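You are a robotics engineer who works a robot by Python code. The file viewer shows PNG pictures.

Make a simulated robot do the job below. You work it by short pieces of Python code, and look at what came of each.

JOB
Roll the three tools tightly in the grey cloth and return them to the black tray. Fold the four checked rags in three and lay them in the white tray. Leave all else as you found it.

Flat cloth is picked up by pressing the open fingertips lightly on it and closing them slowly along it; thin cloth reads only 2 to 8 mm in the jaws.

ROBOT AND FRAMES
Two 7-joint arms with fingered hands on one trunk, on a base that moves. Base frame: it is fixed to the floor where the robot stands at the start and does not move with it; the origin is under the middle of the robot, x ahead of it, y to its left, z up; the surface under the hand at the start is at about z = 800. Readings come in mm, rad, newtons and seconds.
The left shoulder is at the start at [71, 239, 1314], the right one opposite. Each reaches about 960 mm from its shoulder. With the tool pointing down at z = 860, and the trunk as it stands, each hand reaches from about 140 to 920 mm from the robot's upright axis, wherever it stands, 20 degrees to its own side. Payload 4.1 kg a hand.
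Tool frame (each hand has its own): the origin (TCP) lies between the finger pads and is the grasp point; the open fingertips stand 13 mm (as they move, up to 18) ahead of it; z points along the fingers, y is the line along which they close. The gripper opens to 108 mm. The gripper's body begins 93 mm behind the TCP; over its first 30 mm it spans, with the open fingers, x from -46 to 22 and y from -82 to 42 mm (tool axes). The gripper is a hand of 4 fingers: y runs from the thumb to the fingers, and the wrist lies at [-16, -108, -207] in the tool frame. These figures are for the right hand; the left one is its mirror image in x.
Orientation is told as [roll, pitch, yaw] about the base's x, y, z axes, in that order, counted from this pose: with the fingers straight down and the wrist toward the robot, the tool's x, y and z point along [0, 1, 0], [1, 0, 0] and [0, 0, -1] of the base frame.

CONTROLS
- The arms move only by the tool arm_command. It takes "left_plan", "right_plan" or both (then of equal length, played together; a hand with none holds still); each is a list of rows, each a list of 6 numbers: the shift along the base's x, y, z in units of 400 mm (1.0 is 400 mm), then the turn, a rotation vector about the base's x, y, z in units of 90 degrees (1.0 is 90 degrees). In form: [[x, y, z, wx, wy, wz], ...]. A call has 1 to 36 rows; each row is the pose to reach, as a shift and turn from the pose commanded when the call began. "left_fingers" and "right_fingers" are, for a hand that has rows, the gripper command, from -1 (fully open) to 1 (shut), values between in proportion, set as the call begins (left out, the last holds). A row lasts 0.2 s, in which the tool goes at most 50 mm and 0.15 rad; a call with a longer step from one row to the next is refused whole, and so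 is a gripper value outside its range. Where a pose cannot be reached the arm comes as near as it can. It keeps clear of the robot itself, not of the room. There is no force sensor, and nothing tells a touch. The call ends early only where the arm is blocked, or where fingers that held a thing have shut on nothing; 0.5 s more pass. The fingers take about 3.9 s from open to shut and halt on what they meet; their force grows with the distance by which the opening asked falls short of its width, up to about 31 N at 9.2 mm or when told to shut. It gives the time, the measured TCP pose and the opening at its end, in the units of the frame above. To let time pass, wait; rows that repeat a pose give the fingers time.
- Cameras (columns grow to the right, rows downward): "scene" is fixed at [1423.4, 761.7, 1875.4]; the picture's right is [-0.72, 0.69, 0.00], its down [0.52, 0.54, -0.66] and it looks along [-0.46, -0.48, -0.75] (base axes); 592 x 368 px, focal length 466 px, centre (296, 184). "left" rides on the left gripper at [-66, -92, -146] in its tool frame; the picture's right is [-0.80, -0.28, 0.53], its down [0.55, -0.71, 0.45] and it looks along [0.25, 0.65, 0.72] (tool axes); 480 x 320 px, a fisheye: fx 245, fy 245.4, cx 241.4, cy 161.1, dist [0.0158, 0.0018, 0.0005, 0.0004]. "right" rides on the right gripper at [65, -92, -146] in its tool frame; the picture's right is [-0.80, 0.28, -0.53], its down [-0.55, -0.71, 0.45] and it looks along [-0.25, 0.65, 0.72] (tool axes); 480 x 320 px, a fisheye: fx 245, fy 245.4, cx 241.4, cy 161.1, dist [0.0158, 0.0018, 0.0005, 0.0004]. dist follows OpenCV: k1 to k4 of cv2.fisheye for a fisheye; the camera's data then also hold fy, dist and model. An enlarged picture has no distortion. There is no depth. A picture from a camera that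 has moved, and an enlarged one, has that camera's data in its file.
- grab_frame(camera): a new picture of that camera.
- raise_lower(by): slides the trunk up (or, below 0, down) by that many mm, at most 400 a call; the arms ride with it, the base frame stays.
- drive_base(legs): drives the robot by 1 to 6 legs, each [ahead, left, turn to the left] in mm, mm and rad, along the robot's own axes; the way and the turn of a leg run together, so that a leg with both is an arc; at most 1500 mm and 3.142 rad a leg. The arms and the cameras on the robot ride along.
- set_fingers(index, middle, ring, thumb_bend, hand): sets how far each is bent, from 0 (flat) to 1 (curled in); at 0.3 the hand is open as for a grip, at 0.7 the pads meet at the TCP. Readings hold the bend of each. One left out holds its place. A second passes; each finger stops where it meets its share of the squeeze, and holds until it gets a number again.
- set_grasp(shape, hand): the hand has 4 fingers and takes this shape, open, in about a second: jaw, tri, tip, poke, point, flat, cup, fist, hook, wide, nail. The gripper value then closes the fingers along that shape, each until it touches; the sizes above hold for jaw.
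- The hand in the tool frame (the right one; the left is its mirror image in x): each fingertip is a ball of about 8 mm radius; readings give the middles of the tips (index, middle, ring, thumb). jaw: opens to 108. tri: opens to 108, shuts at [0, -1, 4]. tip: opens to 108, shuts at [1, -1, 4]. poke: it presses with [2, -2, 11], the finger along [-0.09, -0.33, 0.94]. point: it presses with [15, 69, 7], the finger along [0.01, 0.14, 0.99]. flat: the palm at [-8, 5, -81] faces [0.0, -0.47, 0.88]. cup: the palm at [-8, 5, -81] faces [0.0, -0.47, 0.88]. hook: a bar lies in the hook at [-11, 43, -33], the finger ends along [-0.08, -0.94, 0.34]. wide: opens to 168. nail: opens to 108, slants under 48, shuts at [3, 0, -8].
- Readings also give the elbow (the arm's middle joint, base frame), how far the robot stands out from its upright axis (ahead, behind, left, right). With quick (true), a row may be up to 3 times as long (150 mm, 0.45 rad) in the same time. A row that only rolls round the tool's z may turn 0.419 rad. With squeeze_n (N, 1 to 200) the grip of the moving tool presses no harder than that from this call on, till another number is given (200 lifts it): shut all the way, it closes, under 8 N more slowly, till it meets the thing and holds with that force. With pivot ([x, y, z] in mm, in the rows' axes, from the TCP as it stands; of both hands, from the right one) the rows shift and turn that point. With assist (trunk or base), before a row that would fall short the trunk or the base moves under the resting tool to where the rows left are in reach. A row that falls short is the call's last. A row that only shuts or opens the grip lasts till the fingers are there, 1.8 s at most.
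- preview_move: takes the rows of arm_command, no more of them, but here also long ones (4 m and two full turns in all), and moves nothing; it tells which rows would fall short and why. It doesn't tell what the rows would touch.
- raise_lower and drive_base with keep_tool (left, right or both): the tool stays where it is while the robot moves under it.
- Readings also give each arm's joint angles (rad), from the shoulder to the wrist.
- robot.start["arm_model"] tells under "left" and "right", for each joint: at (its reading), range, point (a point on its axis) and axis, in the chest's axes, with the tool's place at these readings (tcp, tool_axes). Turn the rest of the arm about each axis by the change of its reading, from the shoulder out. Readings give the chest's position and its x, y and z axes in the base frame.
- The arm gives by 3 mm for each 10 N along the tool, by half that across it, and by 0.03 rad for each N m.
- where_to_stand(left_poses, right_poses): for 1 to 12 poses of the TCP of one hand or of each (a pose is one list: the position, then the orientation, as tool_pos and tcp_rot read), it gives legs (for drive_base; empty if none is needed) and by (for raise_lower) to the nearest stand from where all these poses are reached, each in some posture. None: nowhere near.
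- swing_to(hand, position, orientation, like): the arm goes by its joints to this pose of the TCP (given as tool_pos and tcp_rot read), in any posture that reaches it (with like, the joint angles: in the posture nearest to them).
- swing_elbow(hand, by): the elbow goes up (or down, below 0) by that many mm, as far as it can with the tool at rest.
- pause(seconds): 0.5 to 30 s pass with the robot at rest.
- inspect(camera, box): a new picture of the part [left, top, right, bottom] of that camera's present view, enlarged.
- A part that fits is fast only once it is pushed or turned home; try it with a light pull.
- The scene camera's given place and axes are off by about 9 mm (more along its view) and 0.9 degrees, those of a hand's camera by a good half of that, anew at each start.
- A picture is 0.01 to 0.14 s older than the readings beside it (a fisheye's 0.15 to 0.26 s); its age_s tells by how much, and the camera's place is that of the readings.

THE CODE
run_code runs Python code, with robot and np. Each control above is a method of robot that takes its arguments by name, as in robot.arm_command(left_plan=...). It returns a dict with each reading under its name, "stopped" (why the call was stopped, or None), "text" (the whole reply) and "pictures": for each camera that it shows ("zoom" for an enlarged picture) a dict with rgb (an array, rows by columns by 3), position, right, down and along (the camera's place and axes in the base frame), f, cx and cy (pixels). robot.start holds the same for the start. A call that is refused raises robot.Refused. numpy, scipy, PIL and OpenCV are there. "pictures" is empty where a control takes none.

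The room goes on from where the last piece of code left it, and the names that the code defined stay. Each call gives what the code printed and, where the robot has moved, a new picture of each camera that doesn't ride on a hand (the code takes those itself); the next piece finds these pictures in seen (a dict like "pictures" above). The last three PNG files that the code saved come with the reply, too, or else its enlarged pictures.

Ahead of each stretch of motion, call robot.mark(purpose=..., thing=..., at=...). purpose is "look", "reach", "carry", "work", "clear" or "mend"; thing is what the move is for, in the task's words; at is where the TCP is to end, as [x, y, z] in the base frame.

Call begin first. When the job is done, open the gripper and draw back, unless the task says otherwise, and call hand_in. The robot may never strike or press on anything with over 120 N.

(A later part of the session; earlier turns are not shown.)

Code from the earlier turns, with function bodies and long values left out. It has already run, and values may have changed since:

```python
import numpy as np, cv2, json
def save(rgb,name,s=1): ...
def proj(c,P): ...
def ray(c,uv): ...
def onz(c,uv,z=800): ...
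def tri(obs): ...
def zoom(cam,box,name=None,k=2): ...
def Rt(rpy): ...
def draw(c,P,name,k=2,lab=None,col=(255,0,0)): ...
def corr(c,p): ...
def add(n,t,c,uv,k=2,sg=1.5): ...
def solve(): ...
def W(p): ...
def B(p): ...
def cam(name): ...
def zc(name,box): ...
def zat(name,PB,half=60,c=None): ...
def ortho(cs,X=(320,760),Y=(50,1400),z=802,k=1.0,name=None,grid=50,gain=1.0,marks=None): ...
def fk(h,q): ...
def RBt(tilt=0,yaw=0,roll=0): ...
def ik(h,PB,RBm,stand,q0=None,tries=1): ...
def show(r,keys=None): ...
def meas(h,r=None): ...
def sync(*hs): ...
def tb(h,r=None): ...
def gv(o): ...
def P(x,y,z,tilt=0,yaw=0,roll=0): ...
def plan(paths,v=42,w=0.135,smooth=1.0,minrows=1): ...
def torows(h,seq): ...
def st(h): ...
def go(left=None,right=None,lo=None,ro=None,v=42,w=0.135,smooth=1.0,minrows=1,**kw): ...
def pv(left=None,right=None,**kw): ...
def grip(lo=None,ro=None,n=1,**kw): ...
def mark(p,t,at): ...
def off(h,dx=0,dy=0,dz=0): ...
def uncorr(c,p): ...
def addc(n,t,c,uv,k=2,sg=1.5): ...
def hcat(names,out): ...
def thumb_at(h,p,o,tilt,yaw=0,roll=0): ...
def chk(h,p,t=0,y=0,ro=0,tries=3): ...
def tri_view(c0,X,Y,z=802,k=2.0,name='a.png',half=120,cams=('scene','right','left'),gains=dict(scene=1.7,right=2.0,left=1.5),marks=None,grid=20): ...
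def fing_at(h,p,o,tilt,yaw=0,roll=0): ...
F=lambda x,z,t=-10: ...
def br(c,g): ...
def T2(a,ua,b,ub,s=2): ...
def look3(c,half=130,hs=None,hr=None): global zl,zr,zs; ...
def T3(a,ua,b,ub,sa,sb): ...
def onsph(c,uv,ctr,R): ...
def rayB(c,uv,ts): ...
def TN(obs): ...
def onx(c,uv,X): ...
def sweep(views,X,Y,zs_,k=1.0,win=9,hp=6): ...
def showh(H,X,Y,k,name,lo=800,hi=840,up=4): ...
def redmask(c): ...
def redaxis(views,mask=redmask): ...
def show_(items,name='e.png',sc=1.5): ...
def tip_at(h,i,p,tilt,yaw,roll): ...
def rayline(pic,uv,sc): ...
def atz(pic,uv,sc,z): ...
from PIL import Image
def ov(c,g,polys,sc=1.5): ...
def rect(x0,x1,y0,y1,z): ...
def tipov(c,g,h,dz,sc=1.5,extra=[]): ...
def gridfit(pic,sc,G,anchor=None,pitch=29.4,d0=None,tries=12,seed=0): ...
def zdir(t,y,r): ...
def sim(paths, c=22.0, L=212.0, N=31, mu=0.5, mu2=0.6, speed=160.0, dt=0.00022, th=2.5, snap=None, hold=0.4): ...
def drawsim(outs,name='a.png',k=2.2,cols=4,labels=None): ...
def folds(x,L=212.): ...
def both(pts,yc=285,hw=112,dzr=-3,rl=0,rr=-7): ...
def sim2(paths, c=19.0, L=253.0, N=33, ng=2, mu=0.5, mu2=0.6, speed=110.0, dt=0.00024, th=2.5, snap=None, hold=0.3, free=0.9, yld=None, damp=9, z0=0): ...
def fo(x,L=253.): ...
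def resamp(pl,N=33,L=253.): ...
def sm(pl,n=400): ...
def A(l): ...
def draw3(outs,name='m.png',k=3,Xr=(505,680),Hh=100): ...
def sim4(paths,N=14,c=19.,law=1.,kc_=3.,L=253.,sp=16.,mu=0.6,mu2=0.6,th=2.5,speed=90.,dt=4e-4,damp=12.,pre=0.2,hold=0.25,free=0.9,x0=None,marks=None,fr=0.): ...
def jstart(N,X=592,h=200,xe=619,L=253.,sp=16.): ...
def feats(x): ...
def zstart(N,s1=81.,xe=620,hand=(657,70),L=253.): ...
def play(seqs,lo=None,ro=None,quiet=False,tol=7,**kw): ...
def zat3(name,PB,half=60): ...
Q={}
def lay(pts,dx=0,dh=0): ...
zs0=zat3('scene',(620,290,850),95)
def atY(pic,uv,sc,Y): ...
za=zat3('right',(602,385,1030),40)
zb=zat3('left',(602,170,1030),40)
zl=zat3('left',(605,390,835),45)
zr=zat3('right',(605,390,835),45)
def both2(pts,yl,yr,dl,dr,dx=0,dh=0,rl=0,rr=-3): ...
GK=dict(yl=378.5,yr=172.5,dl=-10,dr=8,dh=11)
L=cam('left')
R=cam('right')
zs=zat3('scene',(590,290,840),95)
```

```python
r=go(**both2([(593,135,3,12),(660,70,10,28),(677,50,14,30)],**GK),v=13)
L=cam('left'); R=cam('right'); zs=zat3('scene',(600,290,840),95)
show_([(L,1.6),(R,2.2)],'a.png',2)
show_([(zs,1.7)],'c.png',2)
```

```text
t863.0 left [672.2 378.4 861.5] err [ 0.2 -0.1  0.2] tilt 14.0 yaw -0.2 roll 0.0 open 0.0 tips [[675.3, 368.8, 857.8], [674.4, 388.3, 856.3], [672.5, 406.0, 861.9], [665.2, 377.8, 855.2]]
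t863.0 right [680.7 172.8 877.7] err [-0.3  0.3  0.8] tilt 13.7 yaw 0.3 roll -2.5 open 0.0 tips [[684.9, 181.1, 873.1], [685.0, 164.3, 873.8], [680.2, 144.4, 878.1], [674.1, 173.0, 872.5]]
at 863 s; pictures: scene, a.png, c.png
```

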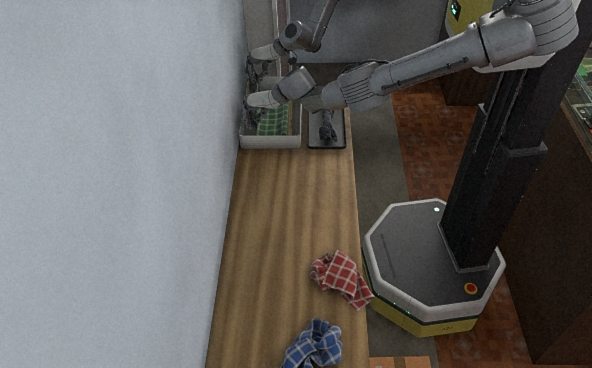

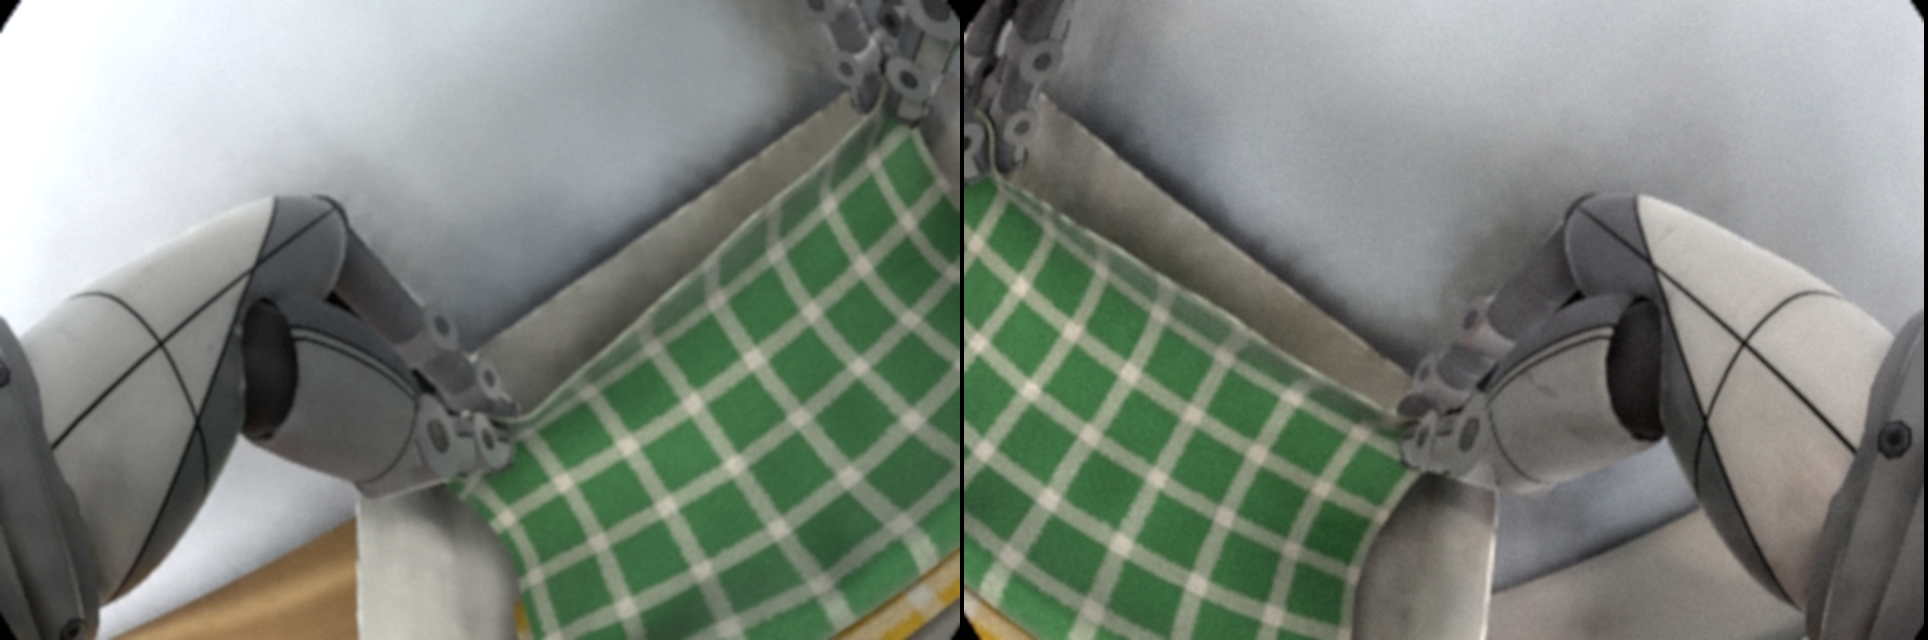

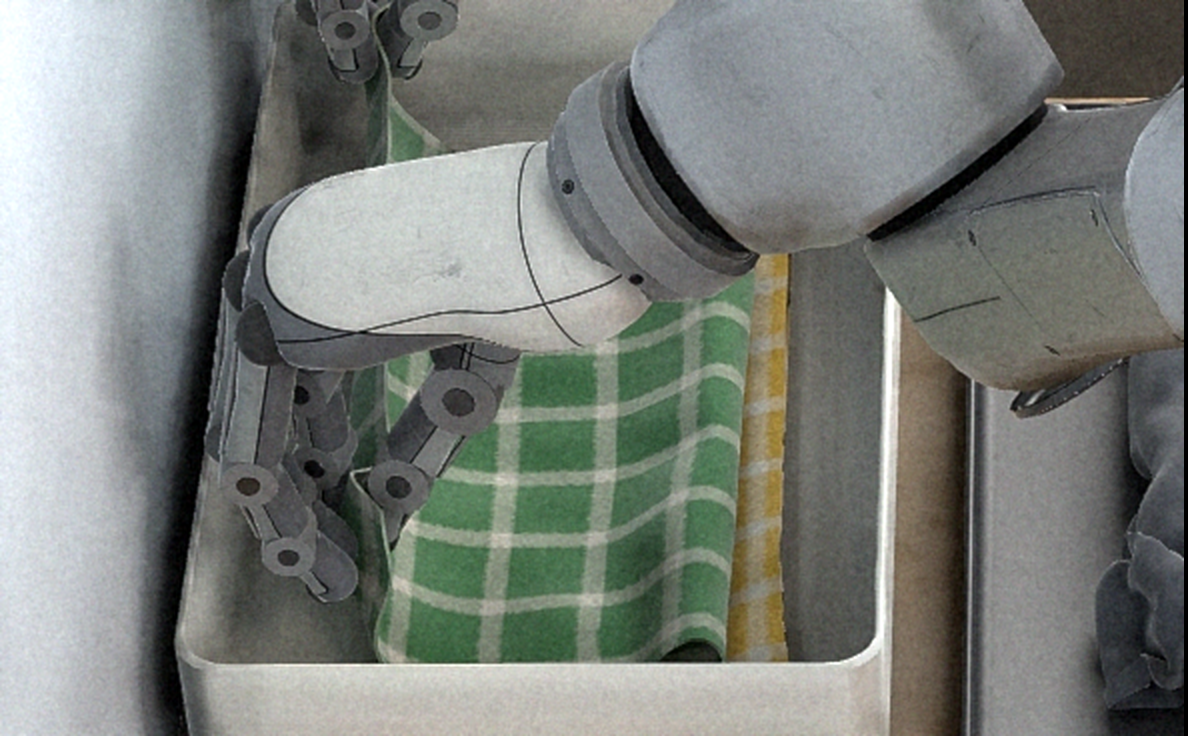

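```python
for a,b in zip([(712,268),(717,300),(754,358),(799,417),(852,478),(905,525)],[(1168,290),(1162,318),(1128,372),(1088,433),(1045,500),(1008,555)]):
    print(T3(L,a,R,(b[0]-964,b[1]),2,2))
print('fold', atz(zs,(740,500),2,826), atz(zs,(727,630),2,826), atz(zs,(752,310),2,826),' yellow edge',atz(zs,(783,500),2,820))
print('left end',atz(zs,(690,645),2,835))
```

```text
(array([670. , 277.5, 866.2]), 0.1)
(array([677.7, 278.2, 843. ]), 0.5)
(array([660.3, 278. , 824.1]), 0.0)
(array([633.3, 276.9, 815.3]), 0.2)
(array([602.5, 275. , 815.8]), 0.2)
(array([577.3, 272.7, 827.1]), 0.8)
fold [560.78 330.67 826.  ] [561.42 388.14 826.  ] [559.6  243.73 826.  ]  yellow edge [548.22 325.65 820.  ]
left end [571.2  406.01 835.  ]
at 863 s; pictures: none, as the robot has not moved
```

```python
r=go(**both2([(662,51,14,5),(635,50,15,-15),(613,42,15,-35),(597,28,15,-50)],**GK),v=11)
L=cam('left'); R=cam('right'); zs=zat3('scene',(600,340,830),65)
show_([(L,1.6),(R,2.2)],'a.png',2)
z2=zat('right',(605,385,835),50); z3=zat('left',(605,175,835),50)
show_([(zs,1.8),(z2,2.3),(z3,1.7)],'b.png',1.2)
```

```text
t865.5 left [604.4 378.6 841.2] err [-0.2  0.1 -0.4] tilt 14.8 yaw -0.2 roll 0.1 open 0.0 tips [[607.7, 369.0, 837.5], [606.8, 388.5, 836.0], [604.7, 406.2, 841.6], [597.5, 377.9, 834.8]]
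t865.5 right [591.  172.5 853.9] err [0.1 0.  0.8] tilt 15.1 yaw 0.3 roll -2.6 open 0.0 tips [[595.4, 180.8, 849.4], [595.4, 164.0, 850.1], [590.5, 144.1, 854.3], [584.6, 172.7, 848.5]]
at 866 s; pictures: scene, a.png, b.png
```

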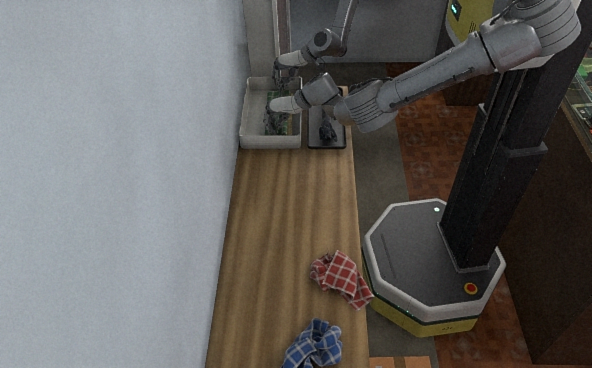

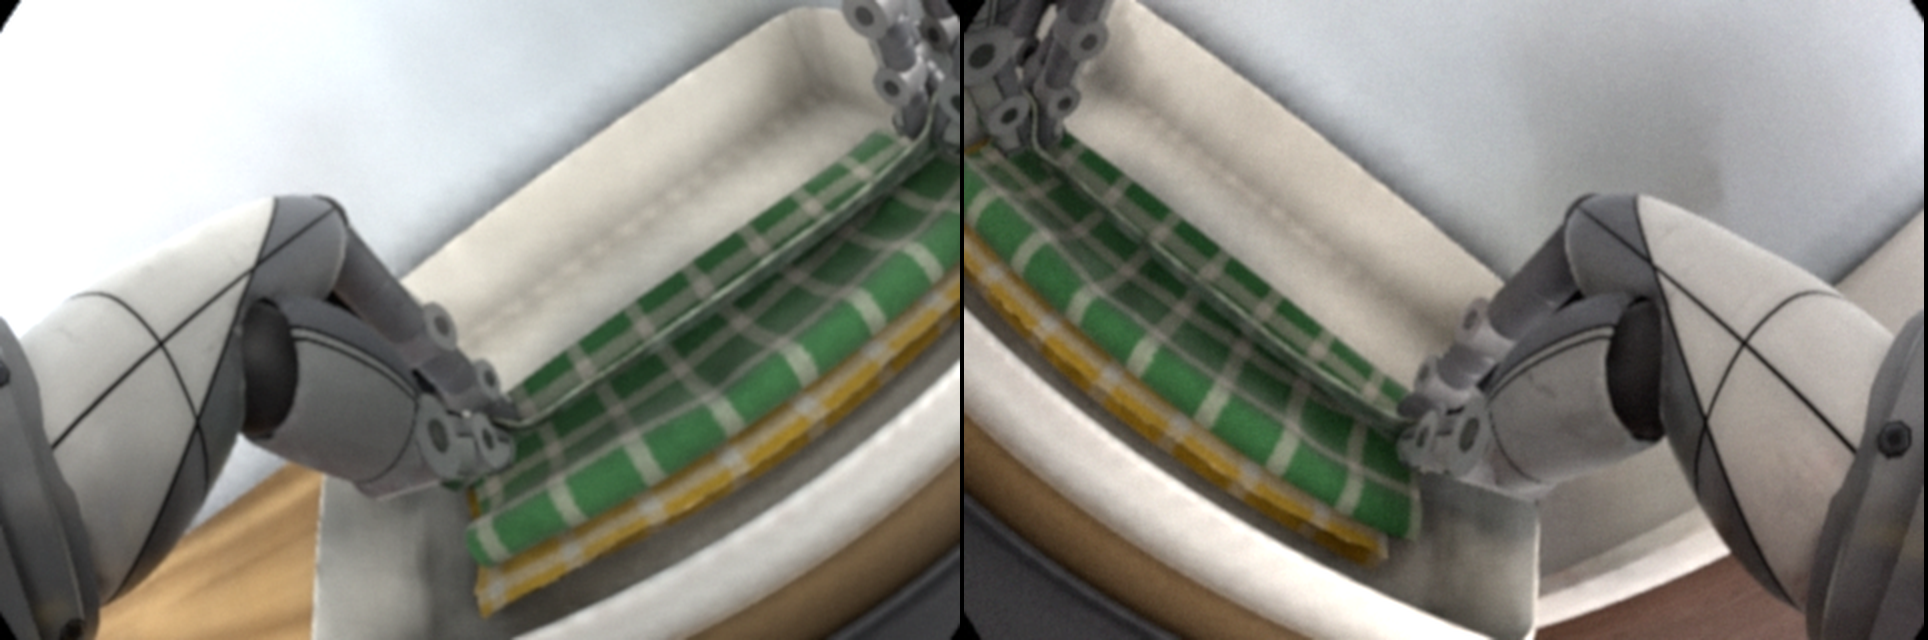

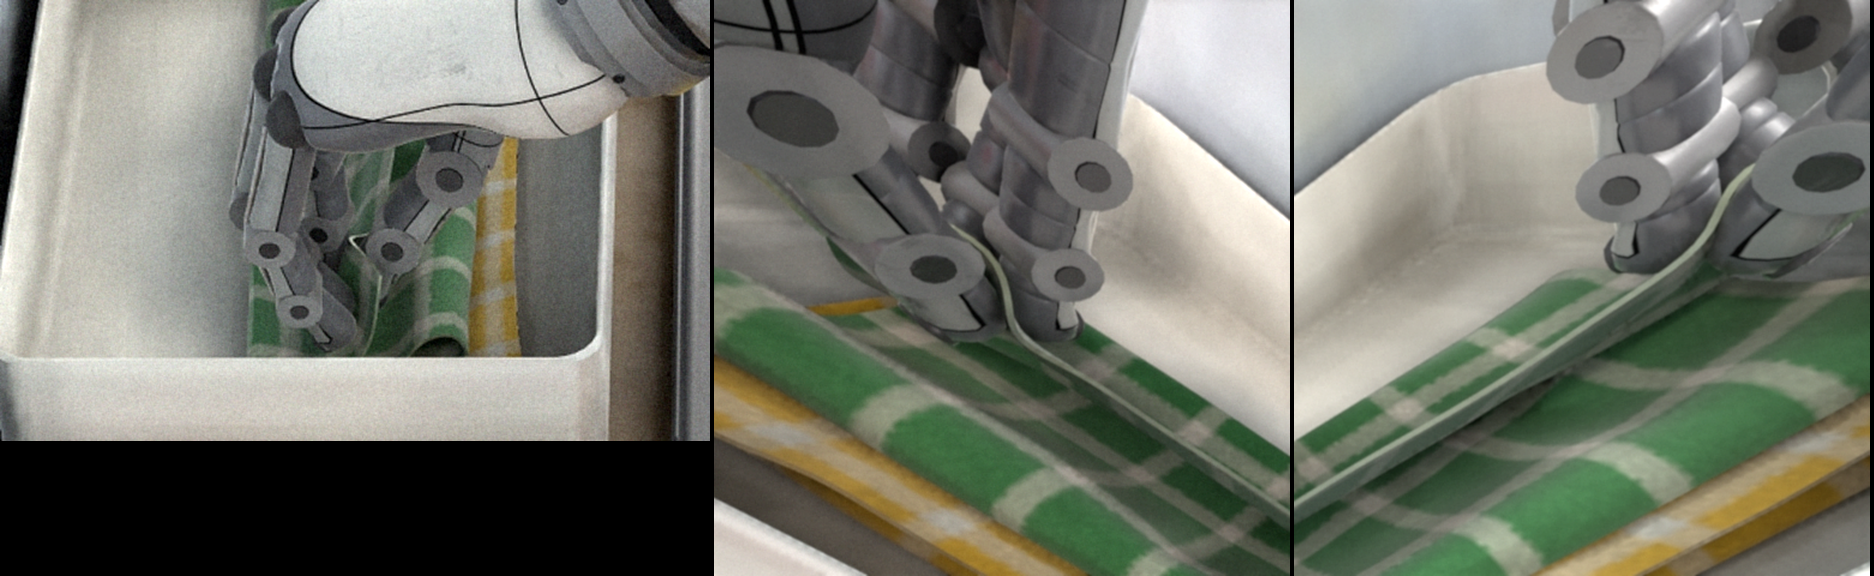

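```python
mark('clear','green checked rag',(600,385,945))
r=grip(lo=20,ro=20)
r=go(left=[P(604,378.5,875,14,0,0),P(598,388,945,6,0,0)],right=[P(591,172.5,885,14,0,-3),P(590,178,945,6,0,-3)],v=30)
L=cam('left'); R=cam('right')
show_([(L,1.6),(R,2.2)],'a.png',2)
o1=ortho([L],(500,730),(110,460),z=826,k=2.5,name='o1.png',gain=1.6)
z2=zat('right',(600,385,825),55); z3=zat('left',(600,175,825),55); zs=zat('scene',(600,350,825),60)
show_([(zs,1.8),(z2,2.3),(z3,1.7)],'b.png',1.2)
```

```text
t866.6 left [604.8 378.9 841.2] err [ 0.1  0.4 -0.4] tilt 14.8 yaw -0.2 roll 0.1 open 19.5 tips [[623.0, 371.5, 841.8], [623.3, 388.6, 842.3], [621.4, 406.9, 845.2], [587.9, 380.0, 833.1]]
t866.6 right [591.2 172.3 854. ] err [ 0.3 -0.2  0.9] tilt 15.1 yaw 0.3 roll -2.7 open 20.7 tips [[610.0, 180.7, 854.1], [609.7, 162.2, 855.7], [608.5, 144.0, 859.8], [573.4, 171.0, 845.6]]
t868.0 left [597.6 388.4 945.1] err [-0.4  0.4  0.1] tilt 6.2 yaw -0.1 roll -0.2 open 19.8 tips [[615.7, 381.0, 943.0], [616.0, 398.1, 943.3], [614.6, 416.4, 946.4], [580.2, 389.5, 940.1]]
t868.0 right [589.8 178.3 946.1] err [-0.2  0.3  1.1] tilt 6.0 yaw 0.3 roll -2.4 open 20.4 tips [[608.4, 186.7, 943.3], [608.3, 168.1, 944.9], [607.8, 150.0, 949.0], [570.9, 176.9, 940.6]]
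at 868 s; pictures: scene, a.png, o1.png, b.png
```

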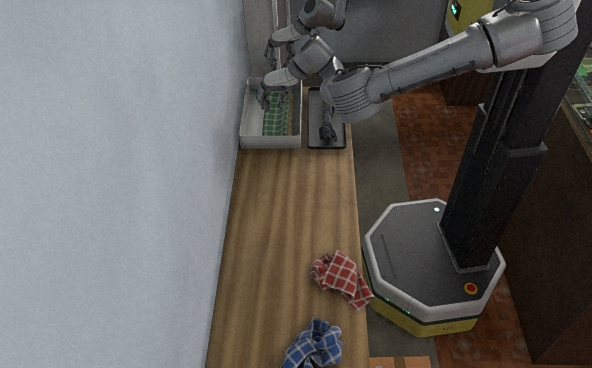

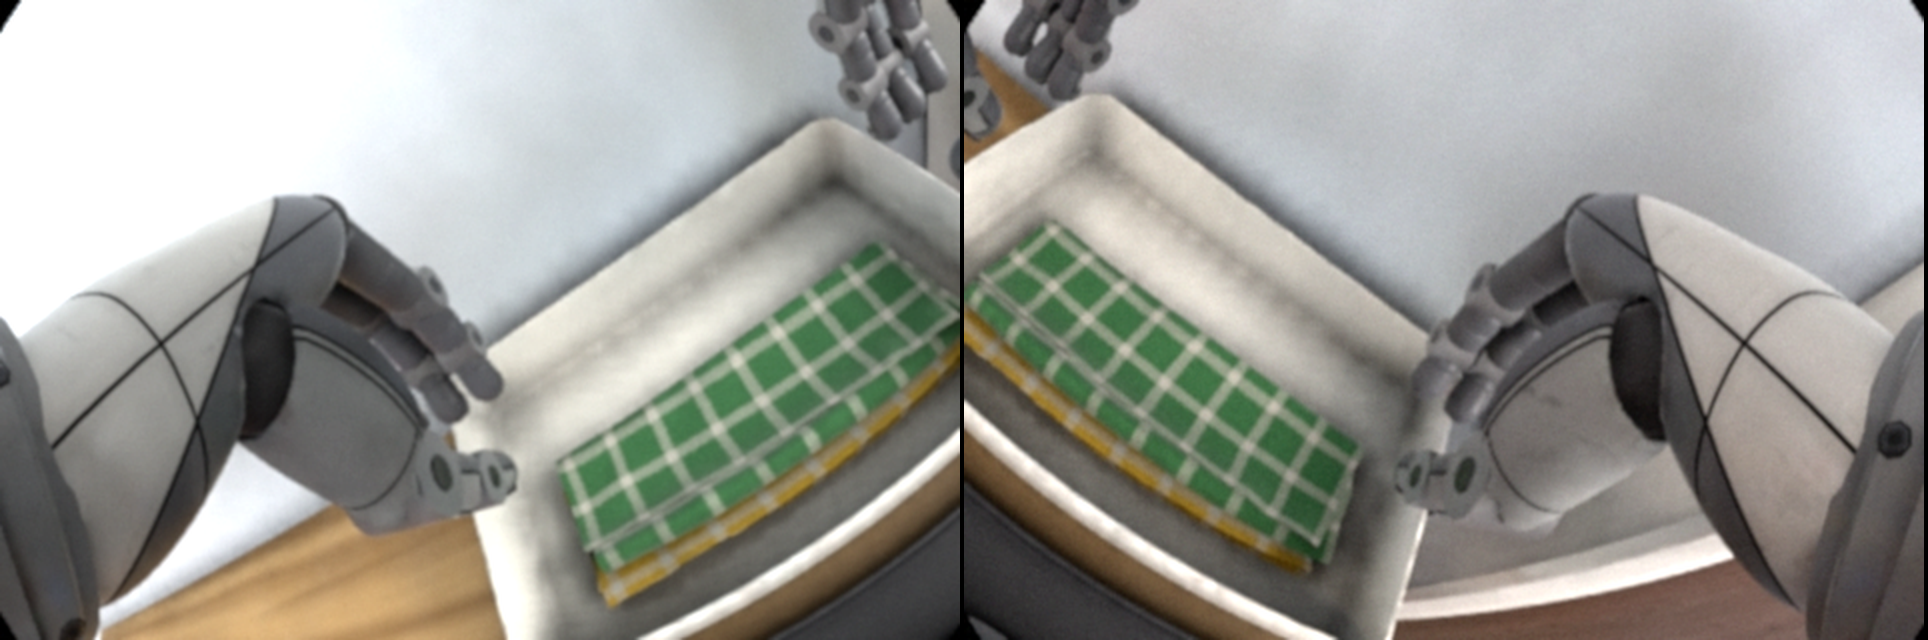

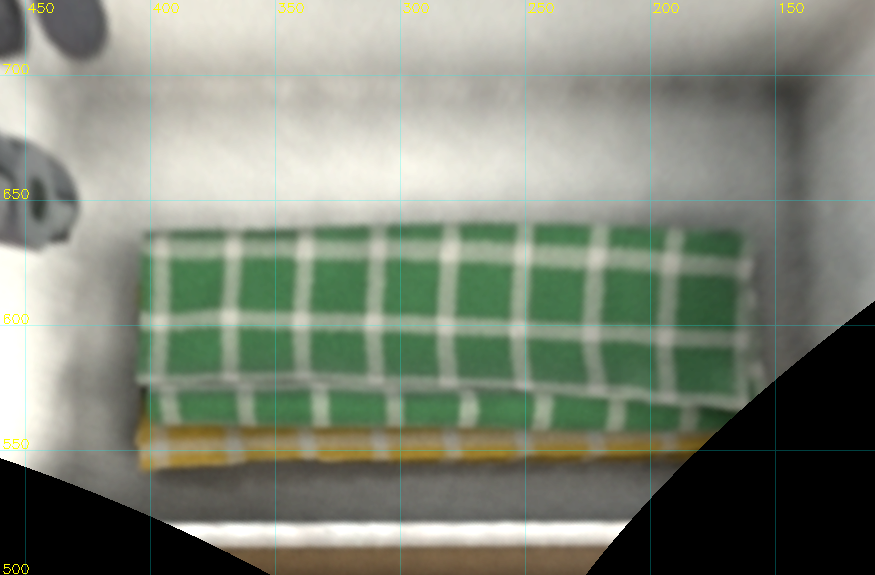

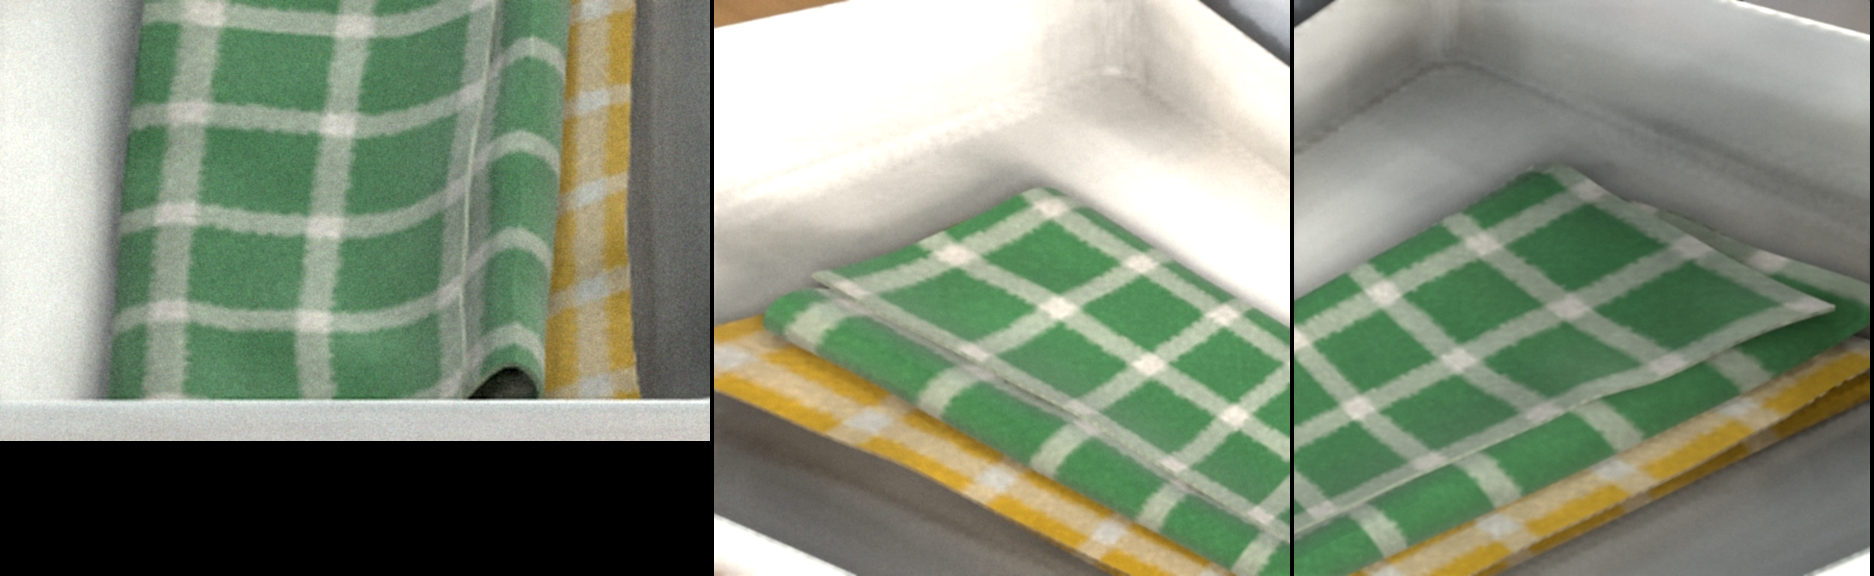

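```python
zr_=zat('scene',(400,920,825),100)
kw=dict(left=[P(560,520,965,4,0,0),P(480,800,955,0,-5,0),P(440,935,915,-5,-12,0)],right=[P(560,235,970,5,4,6),P(500,400,992,2,16,32),P(480,510,990,0,25,58)])
pv(**kw)
mark('reach','red checked rag',(440,935,915))
r=go(**kw,lo=34,ro=30,v=44)
L=cam('left'); zl=zat('left',(425,905,830),65)
show_([(L,1.6),(zl,1.6)],'a.png',1.8)
show_([(zr_,1.7)],'b.png',2.6)
```

```text
every row is in reach
left fingertips at the last pose, as now bent (base frame): [[975.0, 331.0, 909.0], [990.0, 341.0, 909.0], [1006.0, 350.0, 913.0], [963.0, 366.0, 913.0]]
right fingertips at the last pose, as now bent (base frame): [[720.0, 22.0, 996.0], [717.0, 13.0, 980.0], [713.0, 1.0, 967.0], [683.0, 29.0, 988.0]]
t872.1 left [440.6 935.1 914.4] err [ 0.6  0.1 -0.6] tilt -4.9 yaw -12.0 roll -0.1 open 32.4 tips [[462.1, 922.6, 908.1], [466.8, 940.0, 908.5], [470.1, 957.5, 911.5], [416.6, 942.4, 912.8]]
t872.1 right [480.8 510.5 990.8] err [0.8 0.5 0.8] tilt 0.4 yaw 25.0 roll 58.4 open 29.7 tips [[498.7, 527.0, 995.8], [502.3, 518.7, 980.6], [508.2, 507.2, 967.9], [457.3, 502.3, 988.6]]
at 872 s; pictures: scene, a.png, b.png
```

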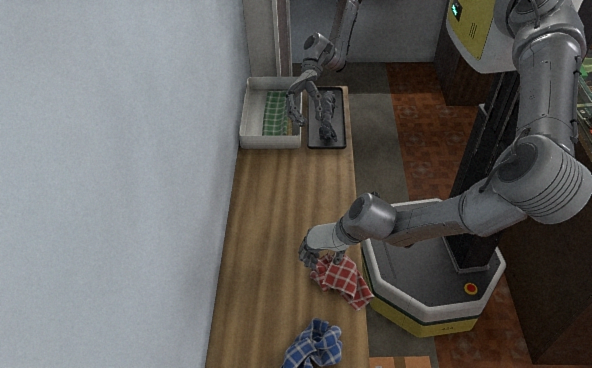

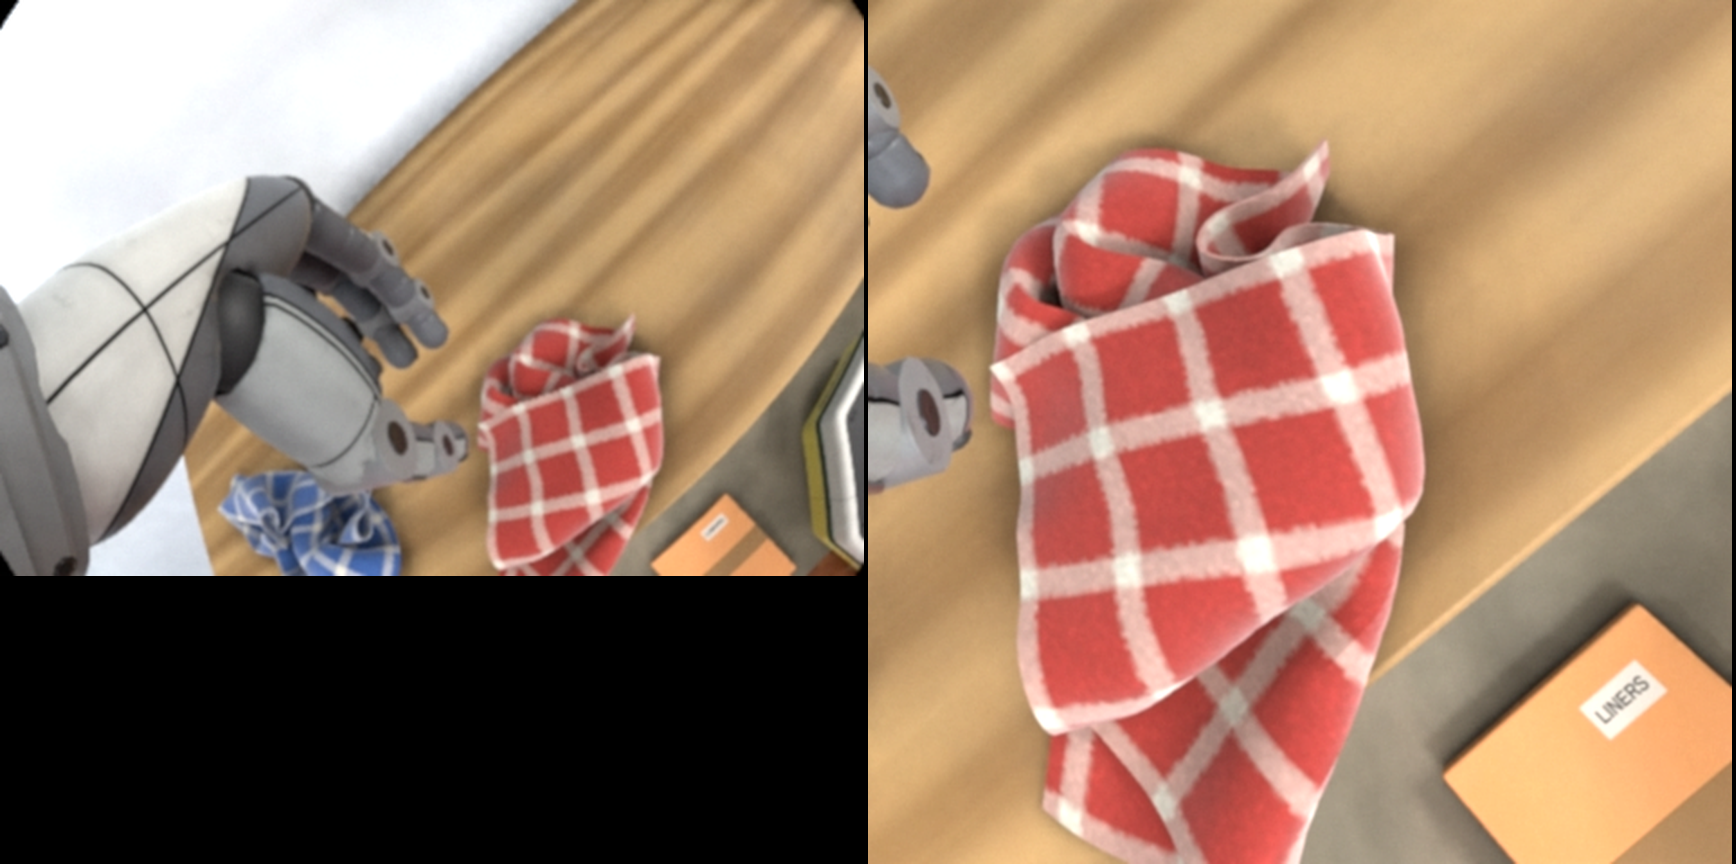

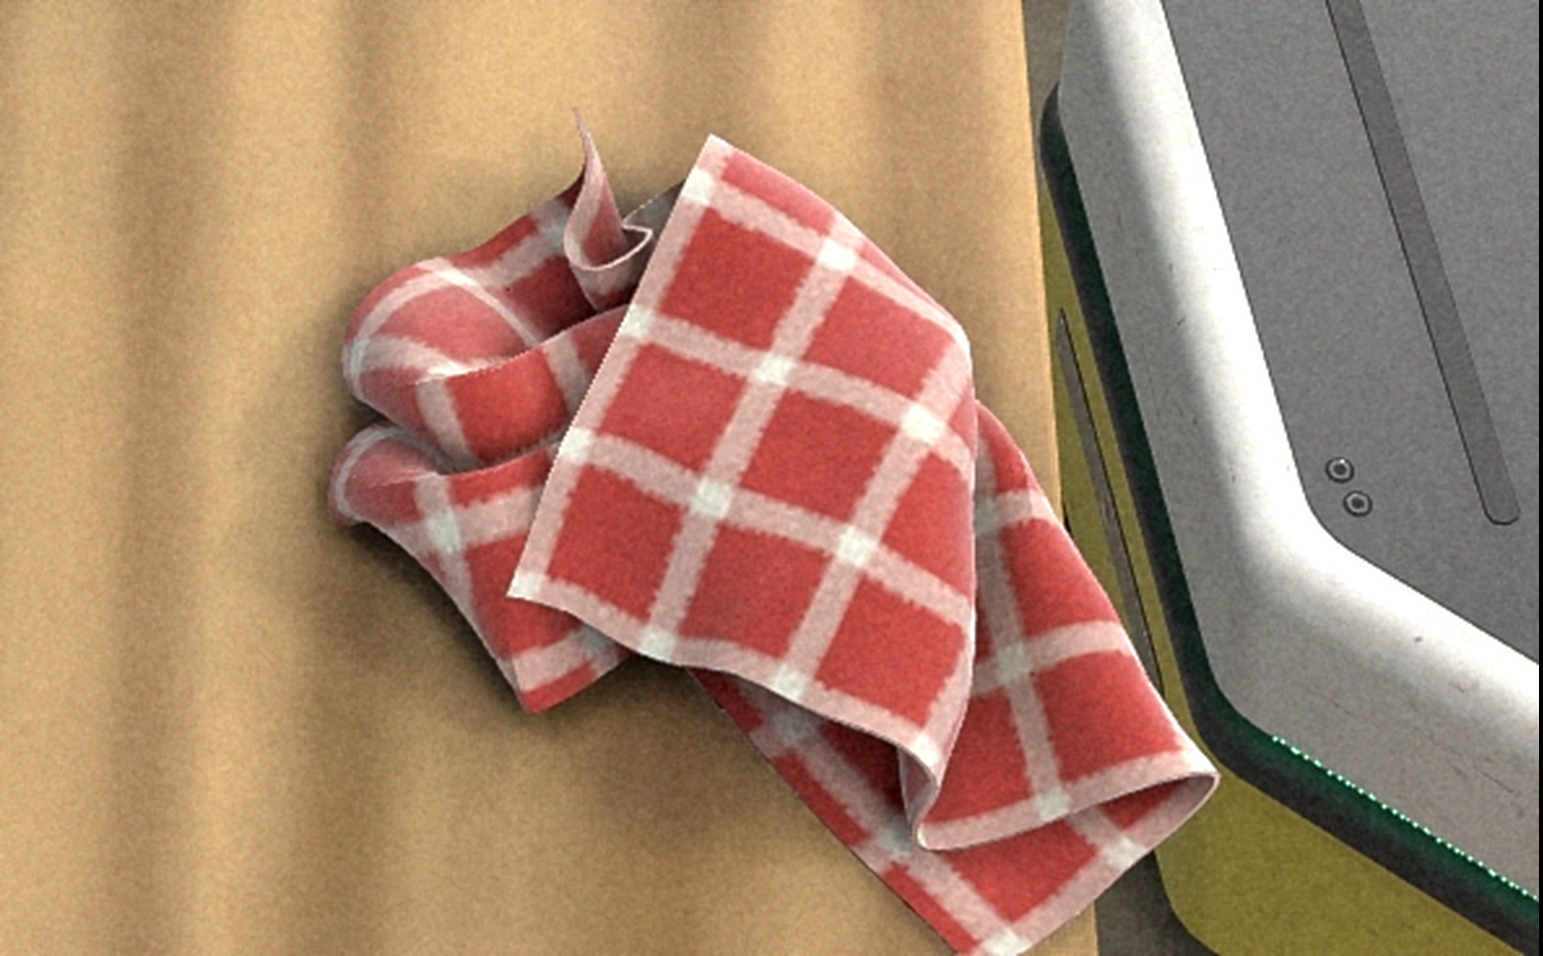

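```python
pairs={'corner':((508,595),(991,369)),'00':((525,587),(1002,371)),'10':((574,445),(1076,333)),'20':((634,322),(1178,301)),'30':((696,187),(1287,262)),'01':((657,645),(1024,468)),'11':((710,499),(1101,441)),'21':((771,369),(1211,413)),'02':((790,683),(1027,583)),'12':((852,547),(1127,570)),
 'stand':((577,108),(1327,141)),'lumpx':((440,377),(1080,228)),'lump2':((440,272),(1190,178)),'low1':((443,535),(1015,322)),'lowtip':((530,712),(995,420))}
for k,(a,b) in pairs.items(): Q[k],e_=T3(zr_,a,zl,(b[0]-868,b[1]),2.6,1.8); print(k,Q[k],e_)
zr=zat('right',(430,900,830),60); show_([(zr,2.2)],'a.png',2)
```

```text
corner [447.5 952.3 827.4] 1.0
00 [444.7 950.2 827.1] 1.4
10 [435.4 925.2 835.8] 1.3
20 [423.6 899.1 837. ] 1.2
30 [411.3 873.5 844.1] 1.0
01 [420.8 961.1 825.8] 1.7
11 [410.4 936.9 836.8] 1.3
21 [398.3 910.9 839.8] 1.2
02 [397.1 973.7 835.1] 1.6
12 [384.8 949.1 840.8] 1.2
stand [433.1 842.2 823.8] 1.1
lumpx [460.2 906.4 828.5] 1.2
lump2 [458.7 872.3 809. ] 0.6
low1 [457.5 938.6 822.4] 1.4
lowtip [443.1 965.8 807.6] 0.9
at 872 s; pictures: a.png
```

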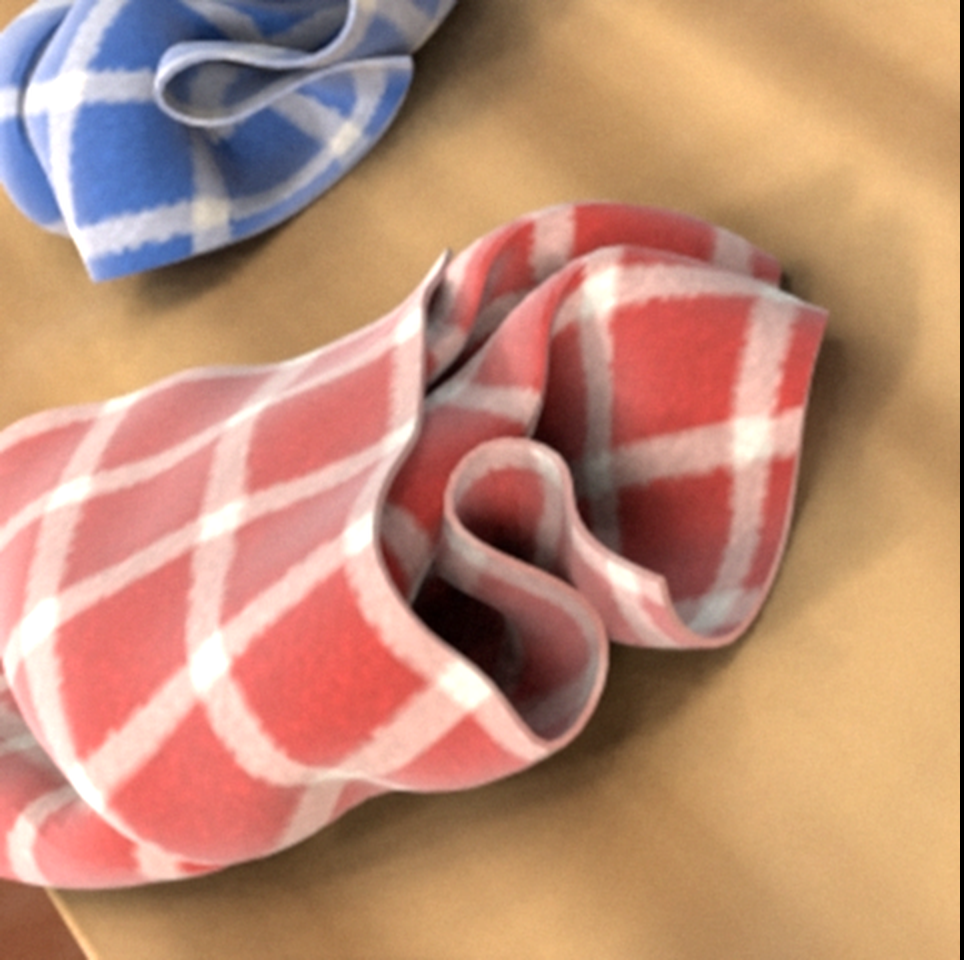

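```python
o_=(-20,52,0); zd=zdir(*o_); Pc=np.array([426.,948.5,826.5]); gp=Pc-4*zd
pv(left=[P(*(gp-28*zd),*o_),P(*gp,*o_)])
r=go(left=[P(*(gp-28*zd),*o_)],v=20)
zl=zat('left',(430,952,825),42); zs=zat('scene',(430,952,825),42)
def ovt(pics,h,d,sc=1.6,name='a.png'):
    tp=tb(h); ex=[([p,p+d],(0,255,0)) for p in tp]+[([p+d],(0,0,255)) for p in tp]
    ims=[ov(c,g,ex,sc) for c,g in pics]; Hh=max(i.shape[0] for i in ims)
    Image.fromarray(np.hstack([np.pad(i,((0,Hh-i.shape[0]),(0,4),(0,0))) for i in ims])).save(name); print((tp+d).round(1))
ovt([(zl,1.6),(zs,1.7)],'left',28*zd)
```

```text
every row is in reach
left fingertips at the last pose, as now bent (base frame): [[996.0, 364.0, 818.0], [994.0, 382.0, 818.0], [993.0, 400.0, 821.0], [949.0, 369.0, 836.0]]
t874.5 left [432.7 956.8 856.7] err [-0.1 -0.3  0.1] tilt -20.0 yaw 51.9 roll -0.2 open 32.4 tips [[451.9, 968.6, 844.4], [438.4, 980.6, 844.6], [424.6, 991.9, 847.5], [415.9, 938.7, 861.7]]
[[446.  961.1 818.1]
 [432.5 973.  818.3]
 [418.7 984.3 821.2]
 [410.  931.2 835.4]]
at 875 s; pictures: scene, a.png
```

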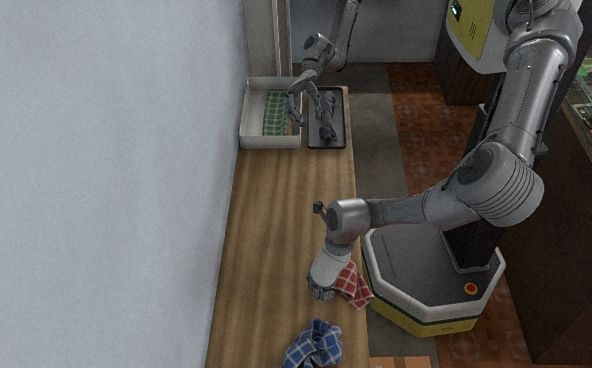

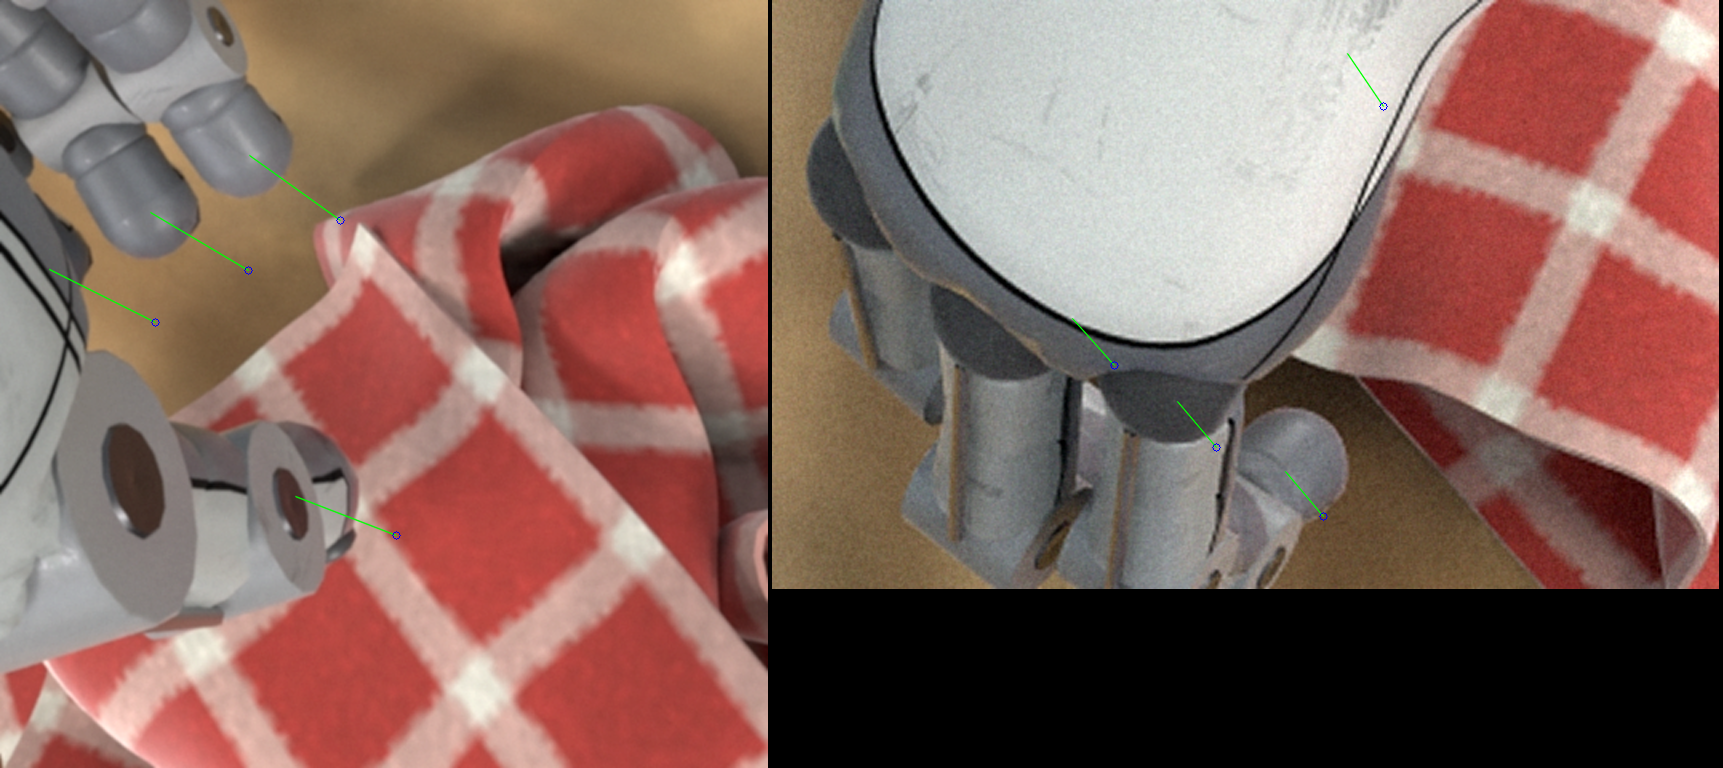

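```python
cn=T3(zr_,(508,595),zl,(360,224),2.6,1.6); c01=T3(zr_,(657,645),zl,(258,370),2.6,1.6); print(cn,c01,T3(zr_,(574,445),zl,(484,377),2.6,1.6))
sh=(cn[0]+c01[0])/2-(Q['corner']+Q['01'])/2; print('shift',sh)
assert np.linalg.norm(sh)<5
u_=np.array([0.62,0.79,0]); g2=gp+sh
r=go(left=[P(*(g2-14*zd+3*u_),*o_),P(*(g2+2.5*u_),*o_)],v=14)
z00=zat('left',(430,952,825),42)
r=go(left=[P(*(g2+[0,0,1.5]),*o_)],lo=0,squeeze_n=11,minrows=6)
r=grip(lo=0,n=2)
z0=zat('left',(430,952,825),42)
mark('carry','red checked rag',(432,945,890))
r=go(left=[P(432,945,890,-10,45,0)],v=18)
L=cam('left'); zr=zat3('right',(425,930,860),70); zs=zat('scene',(410,930,840),90)
show_([(z00,1.6),(z0,1.6),(L,1.6)],'a.png',1.3)
show_([(zr,2.2),(zs,1.7)],'b.png',1.5)
```

```text
(array([447.1, 954. , 829.3]), 0.5) (array([419.7, 962.3, 826.4]), 0.5) (array([434.8, 926.9, 837.2]), 0.5)
shift [-0.75  1.45  1.25]
t875.7 left [428.3 953.1 831.5] err [ 0.7  0.1 -0. ] tilt -19.9 yaw 51.8 roll -0.1 open 32.4 tips [[447.5, 965.0, 819.3], [434.0, 976.9, 819.5], [420.3, 988.2, 822.4], [411.5, 935.1, 836.5]]
t878.4 left [426.2 951.1 832.9] err [ 0.2  0.  -0.1] tilt -19.9 yaw 51.8 roll -0.1 open 0.0 tips [[435.0, 945.7, 827.6], [418.5, 956.6, 827.4], [404.3, 968.7, 832.0], [423.9, 945.6, 830.6]]
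t879.4 left [426.6 950.8 833.2] err [ 0.5 -0.2  0.2] tilt -19.9 yaw 51.8 roll -0.1 open 0.0 tips [[435.3, 945.5, 827.9], [418.9, 956.4, 827.7], [404.7, 968.5, 832.3], [424.2, 945.4, 830.9]]
t881.3 left [432.5 944.6 889.8] err [ 0.5 -0.4 -0.2] tilt -10.1 yaw 45.1 roll -0.2 open 0.0 tips [[441.9, 940.4, 883.9], [427.0, 953.3, 885.1], [415.6, 967.1, 888.6], [428.4, 939.4, 887.9]]
at 882 s; pictures: scene, a.png, b.png
```

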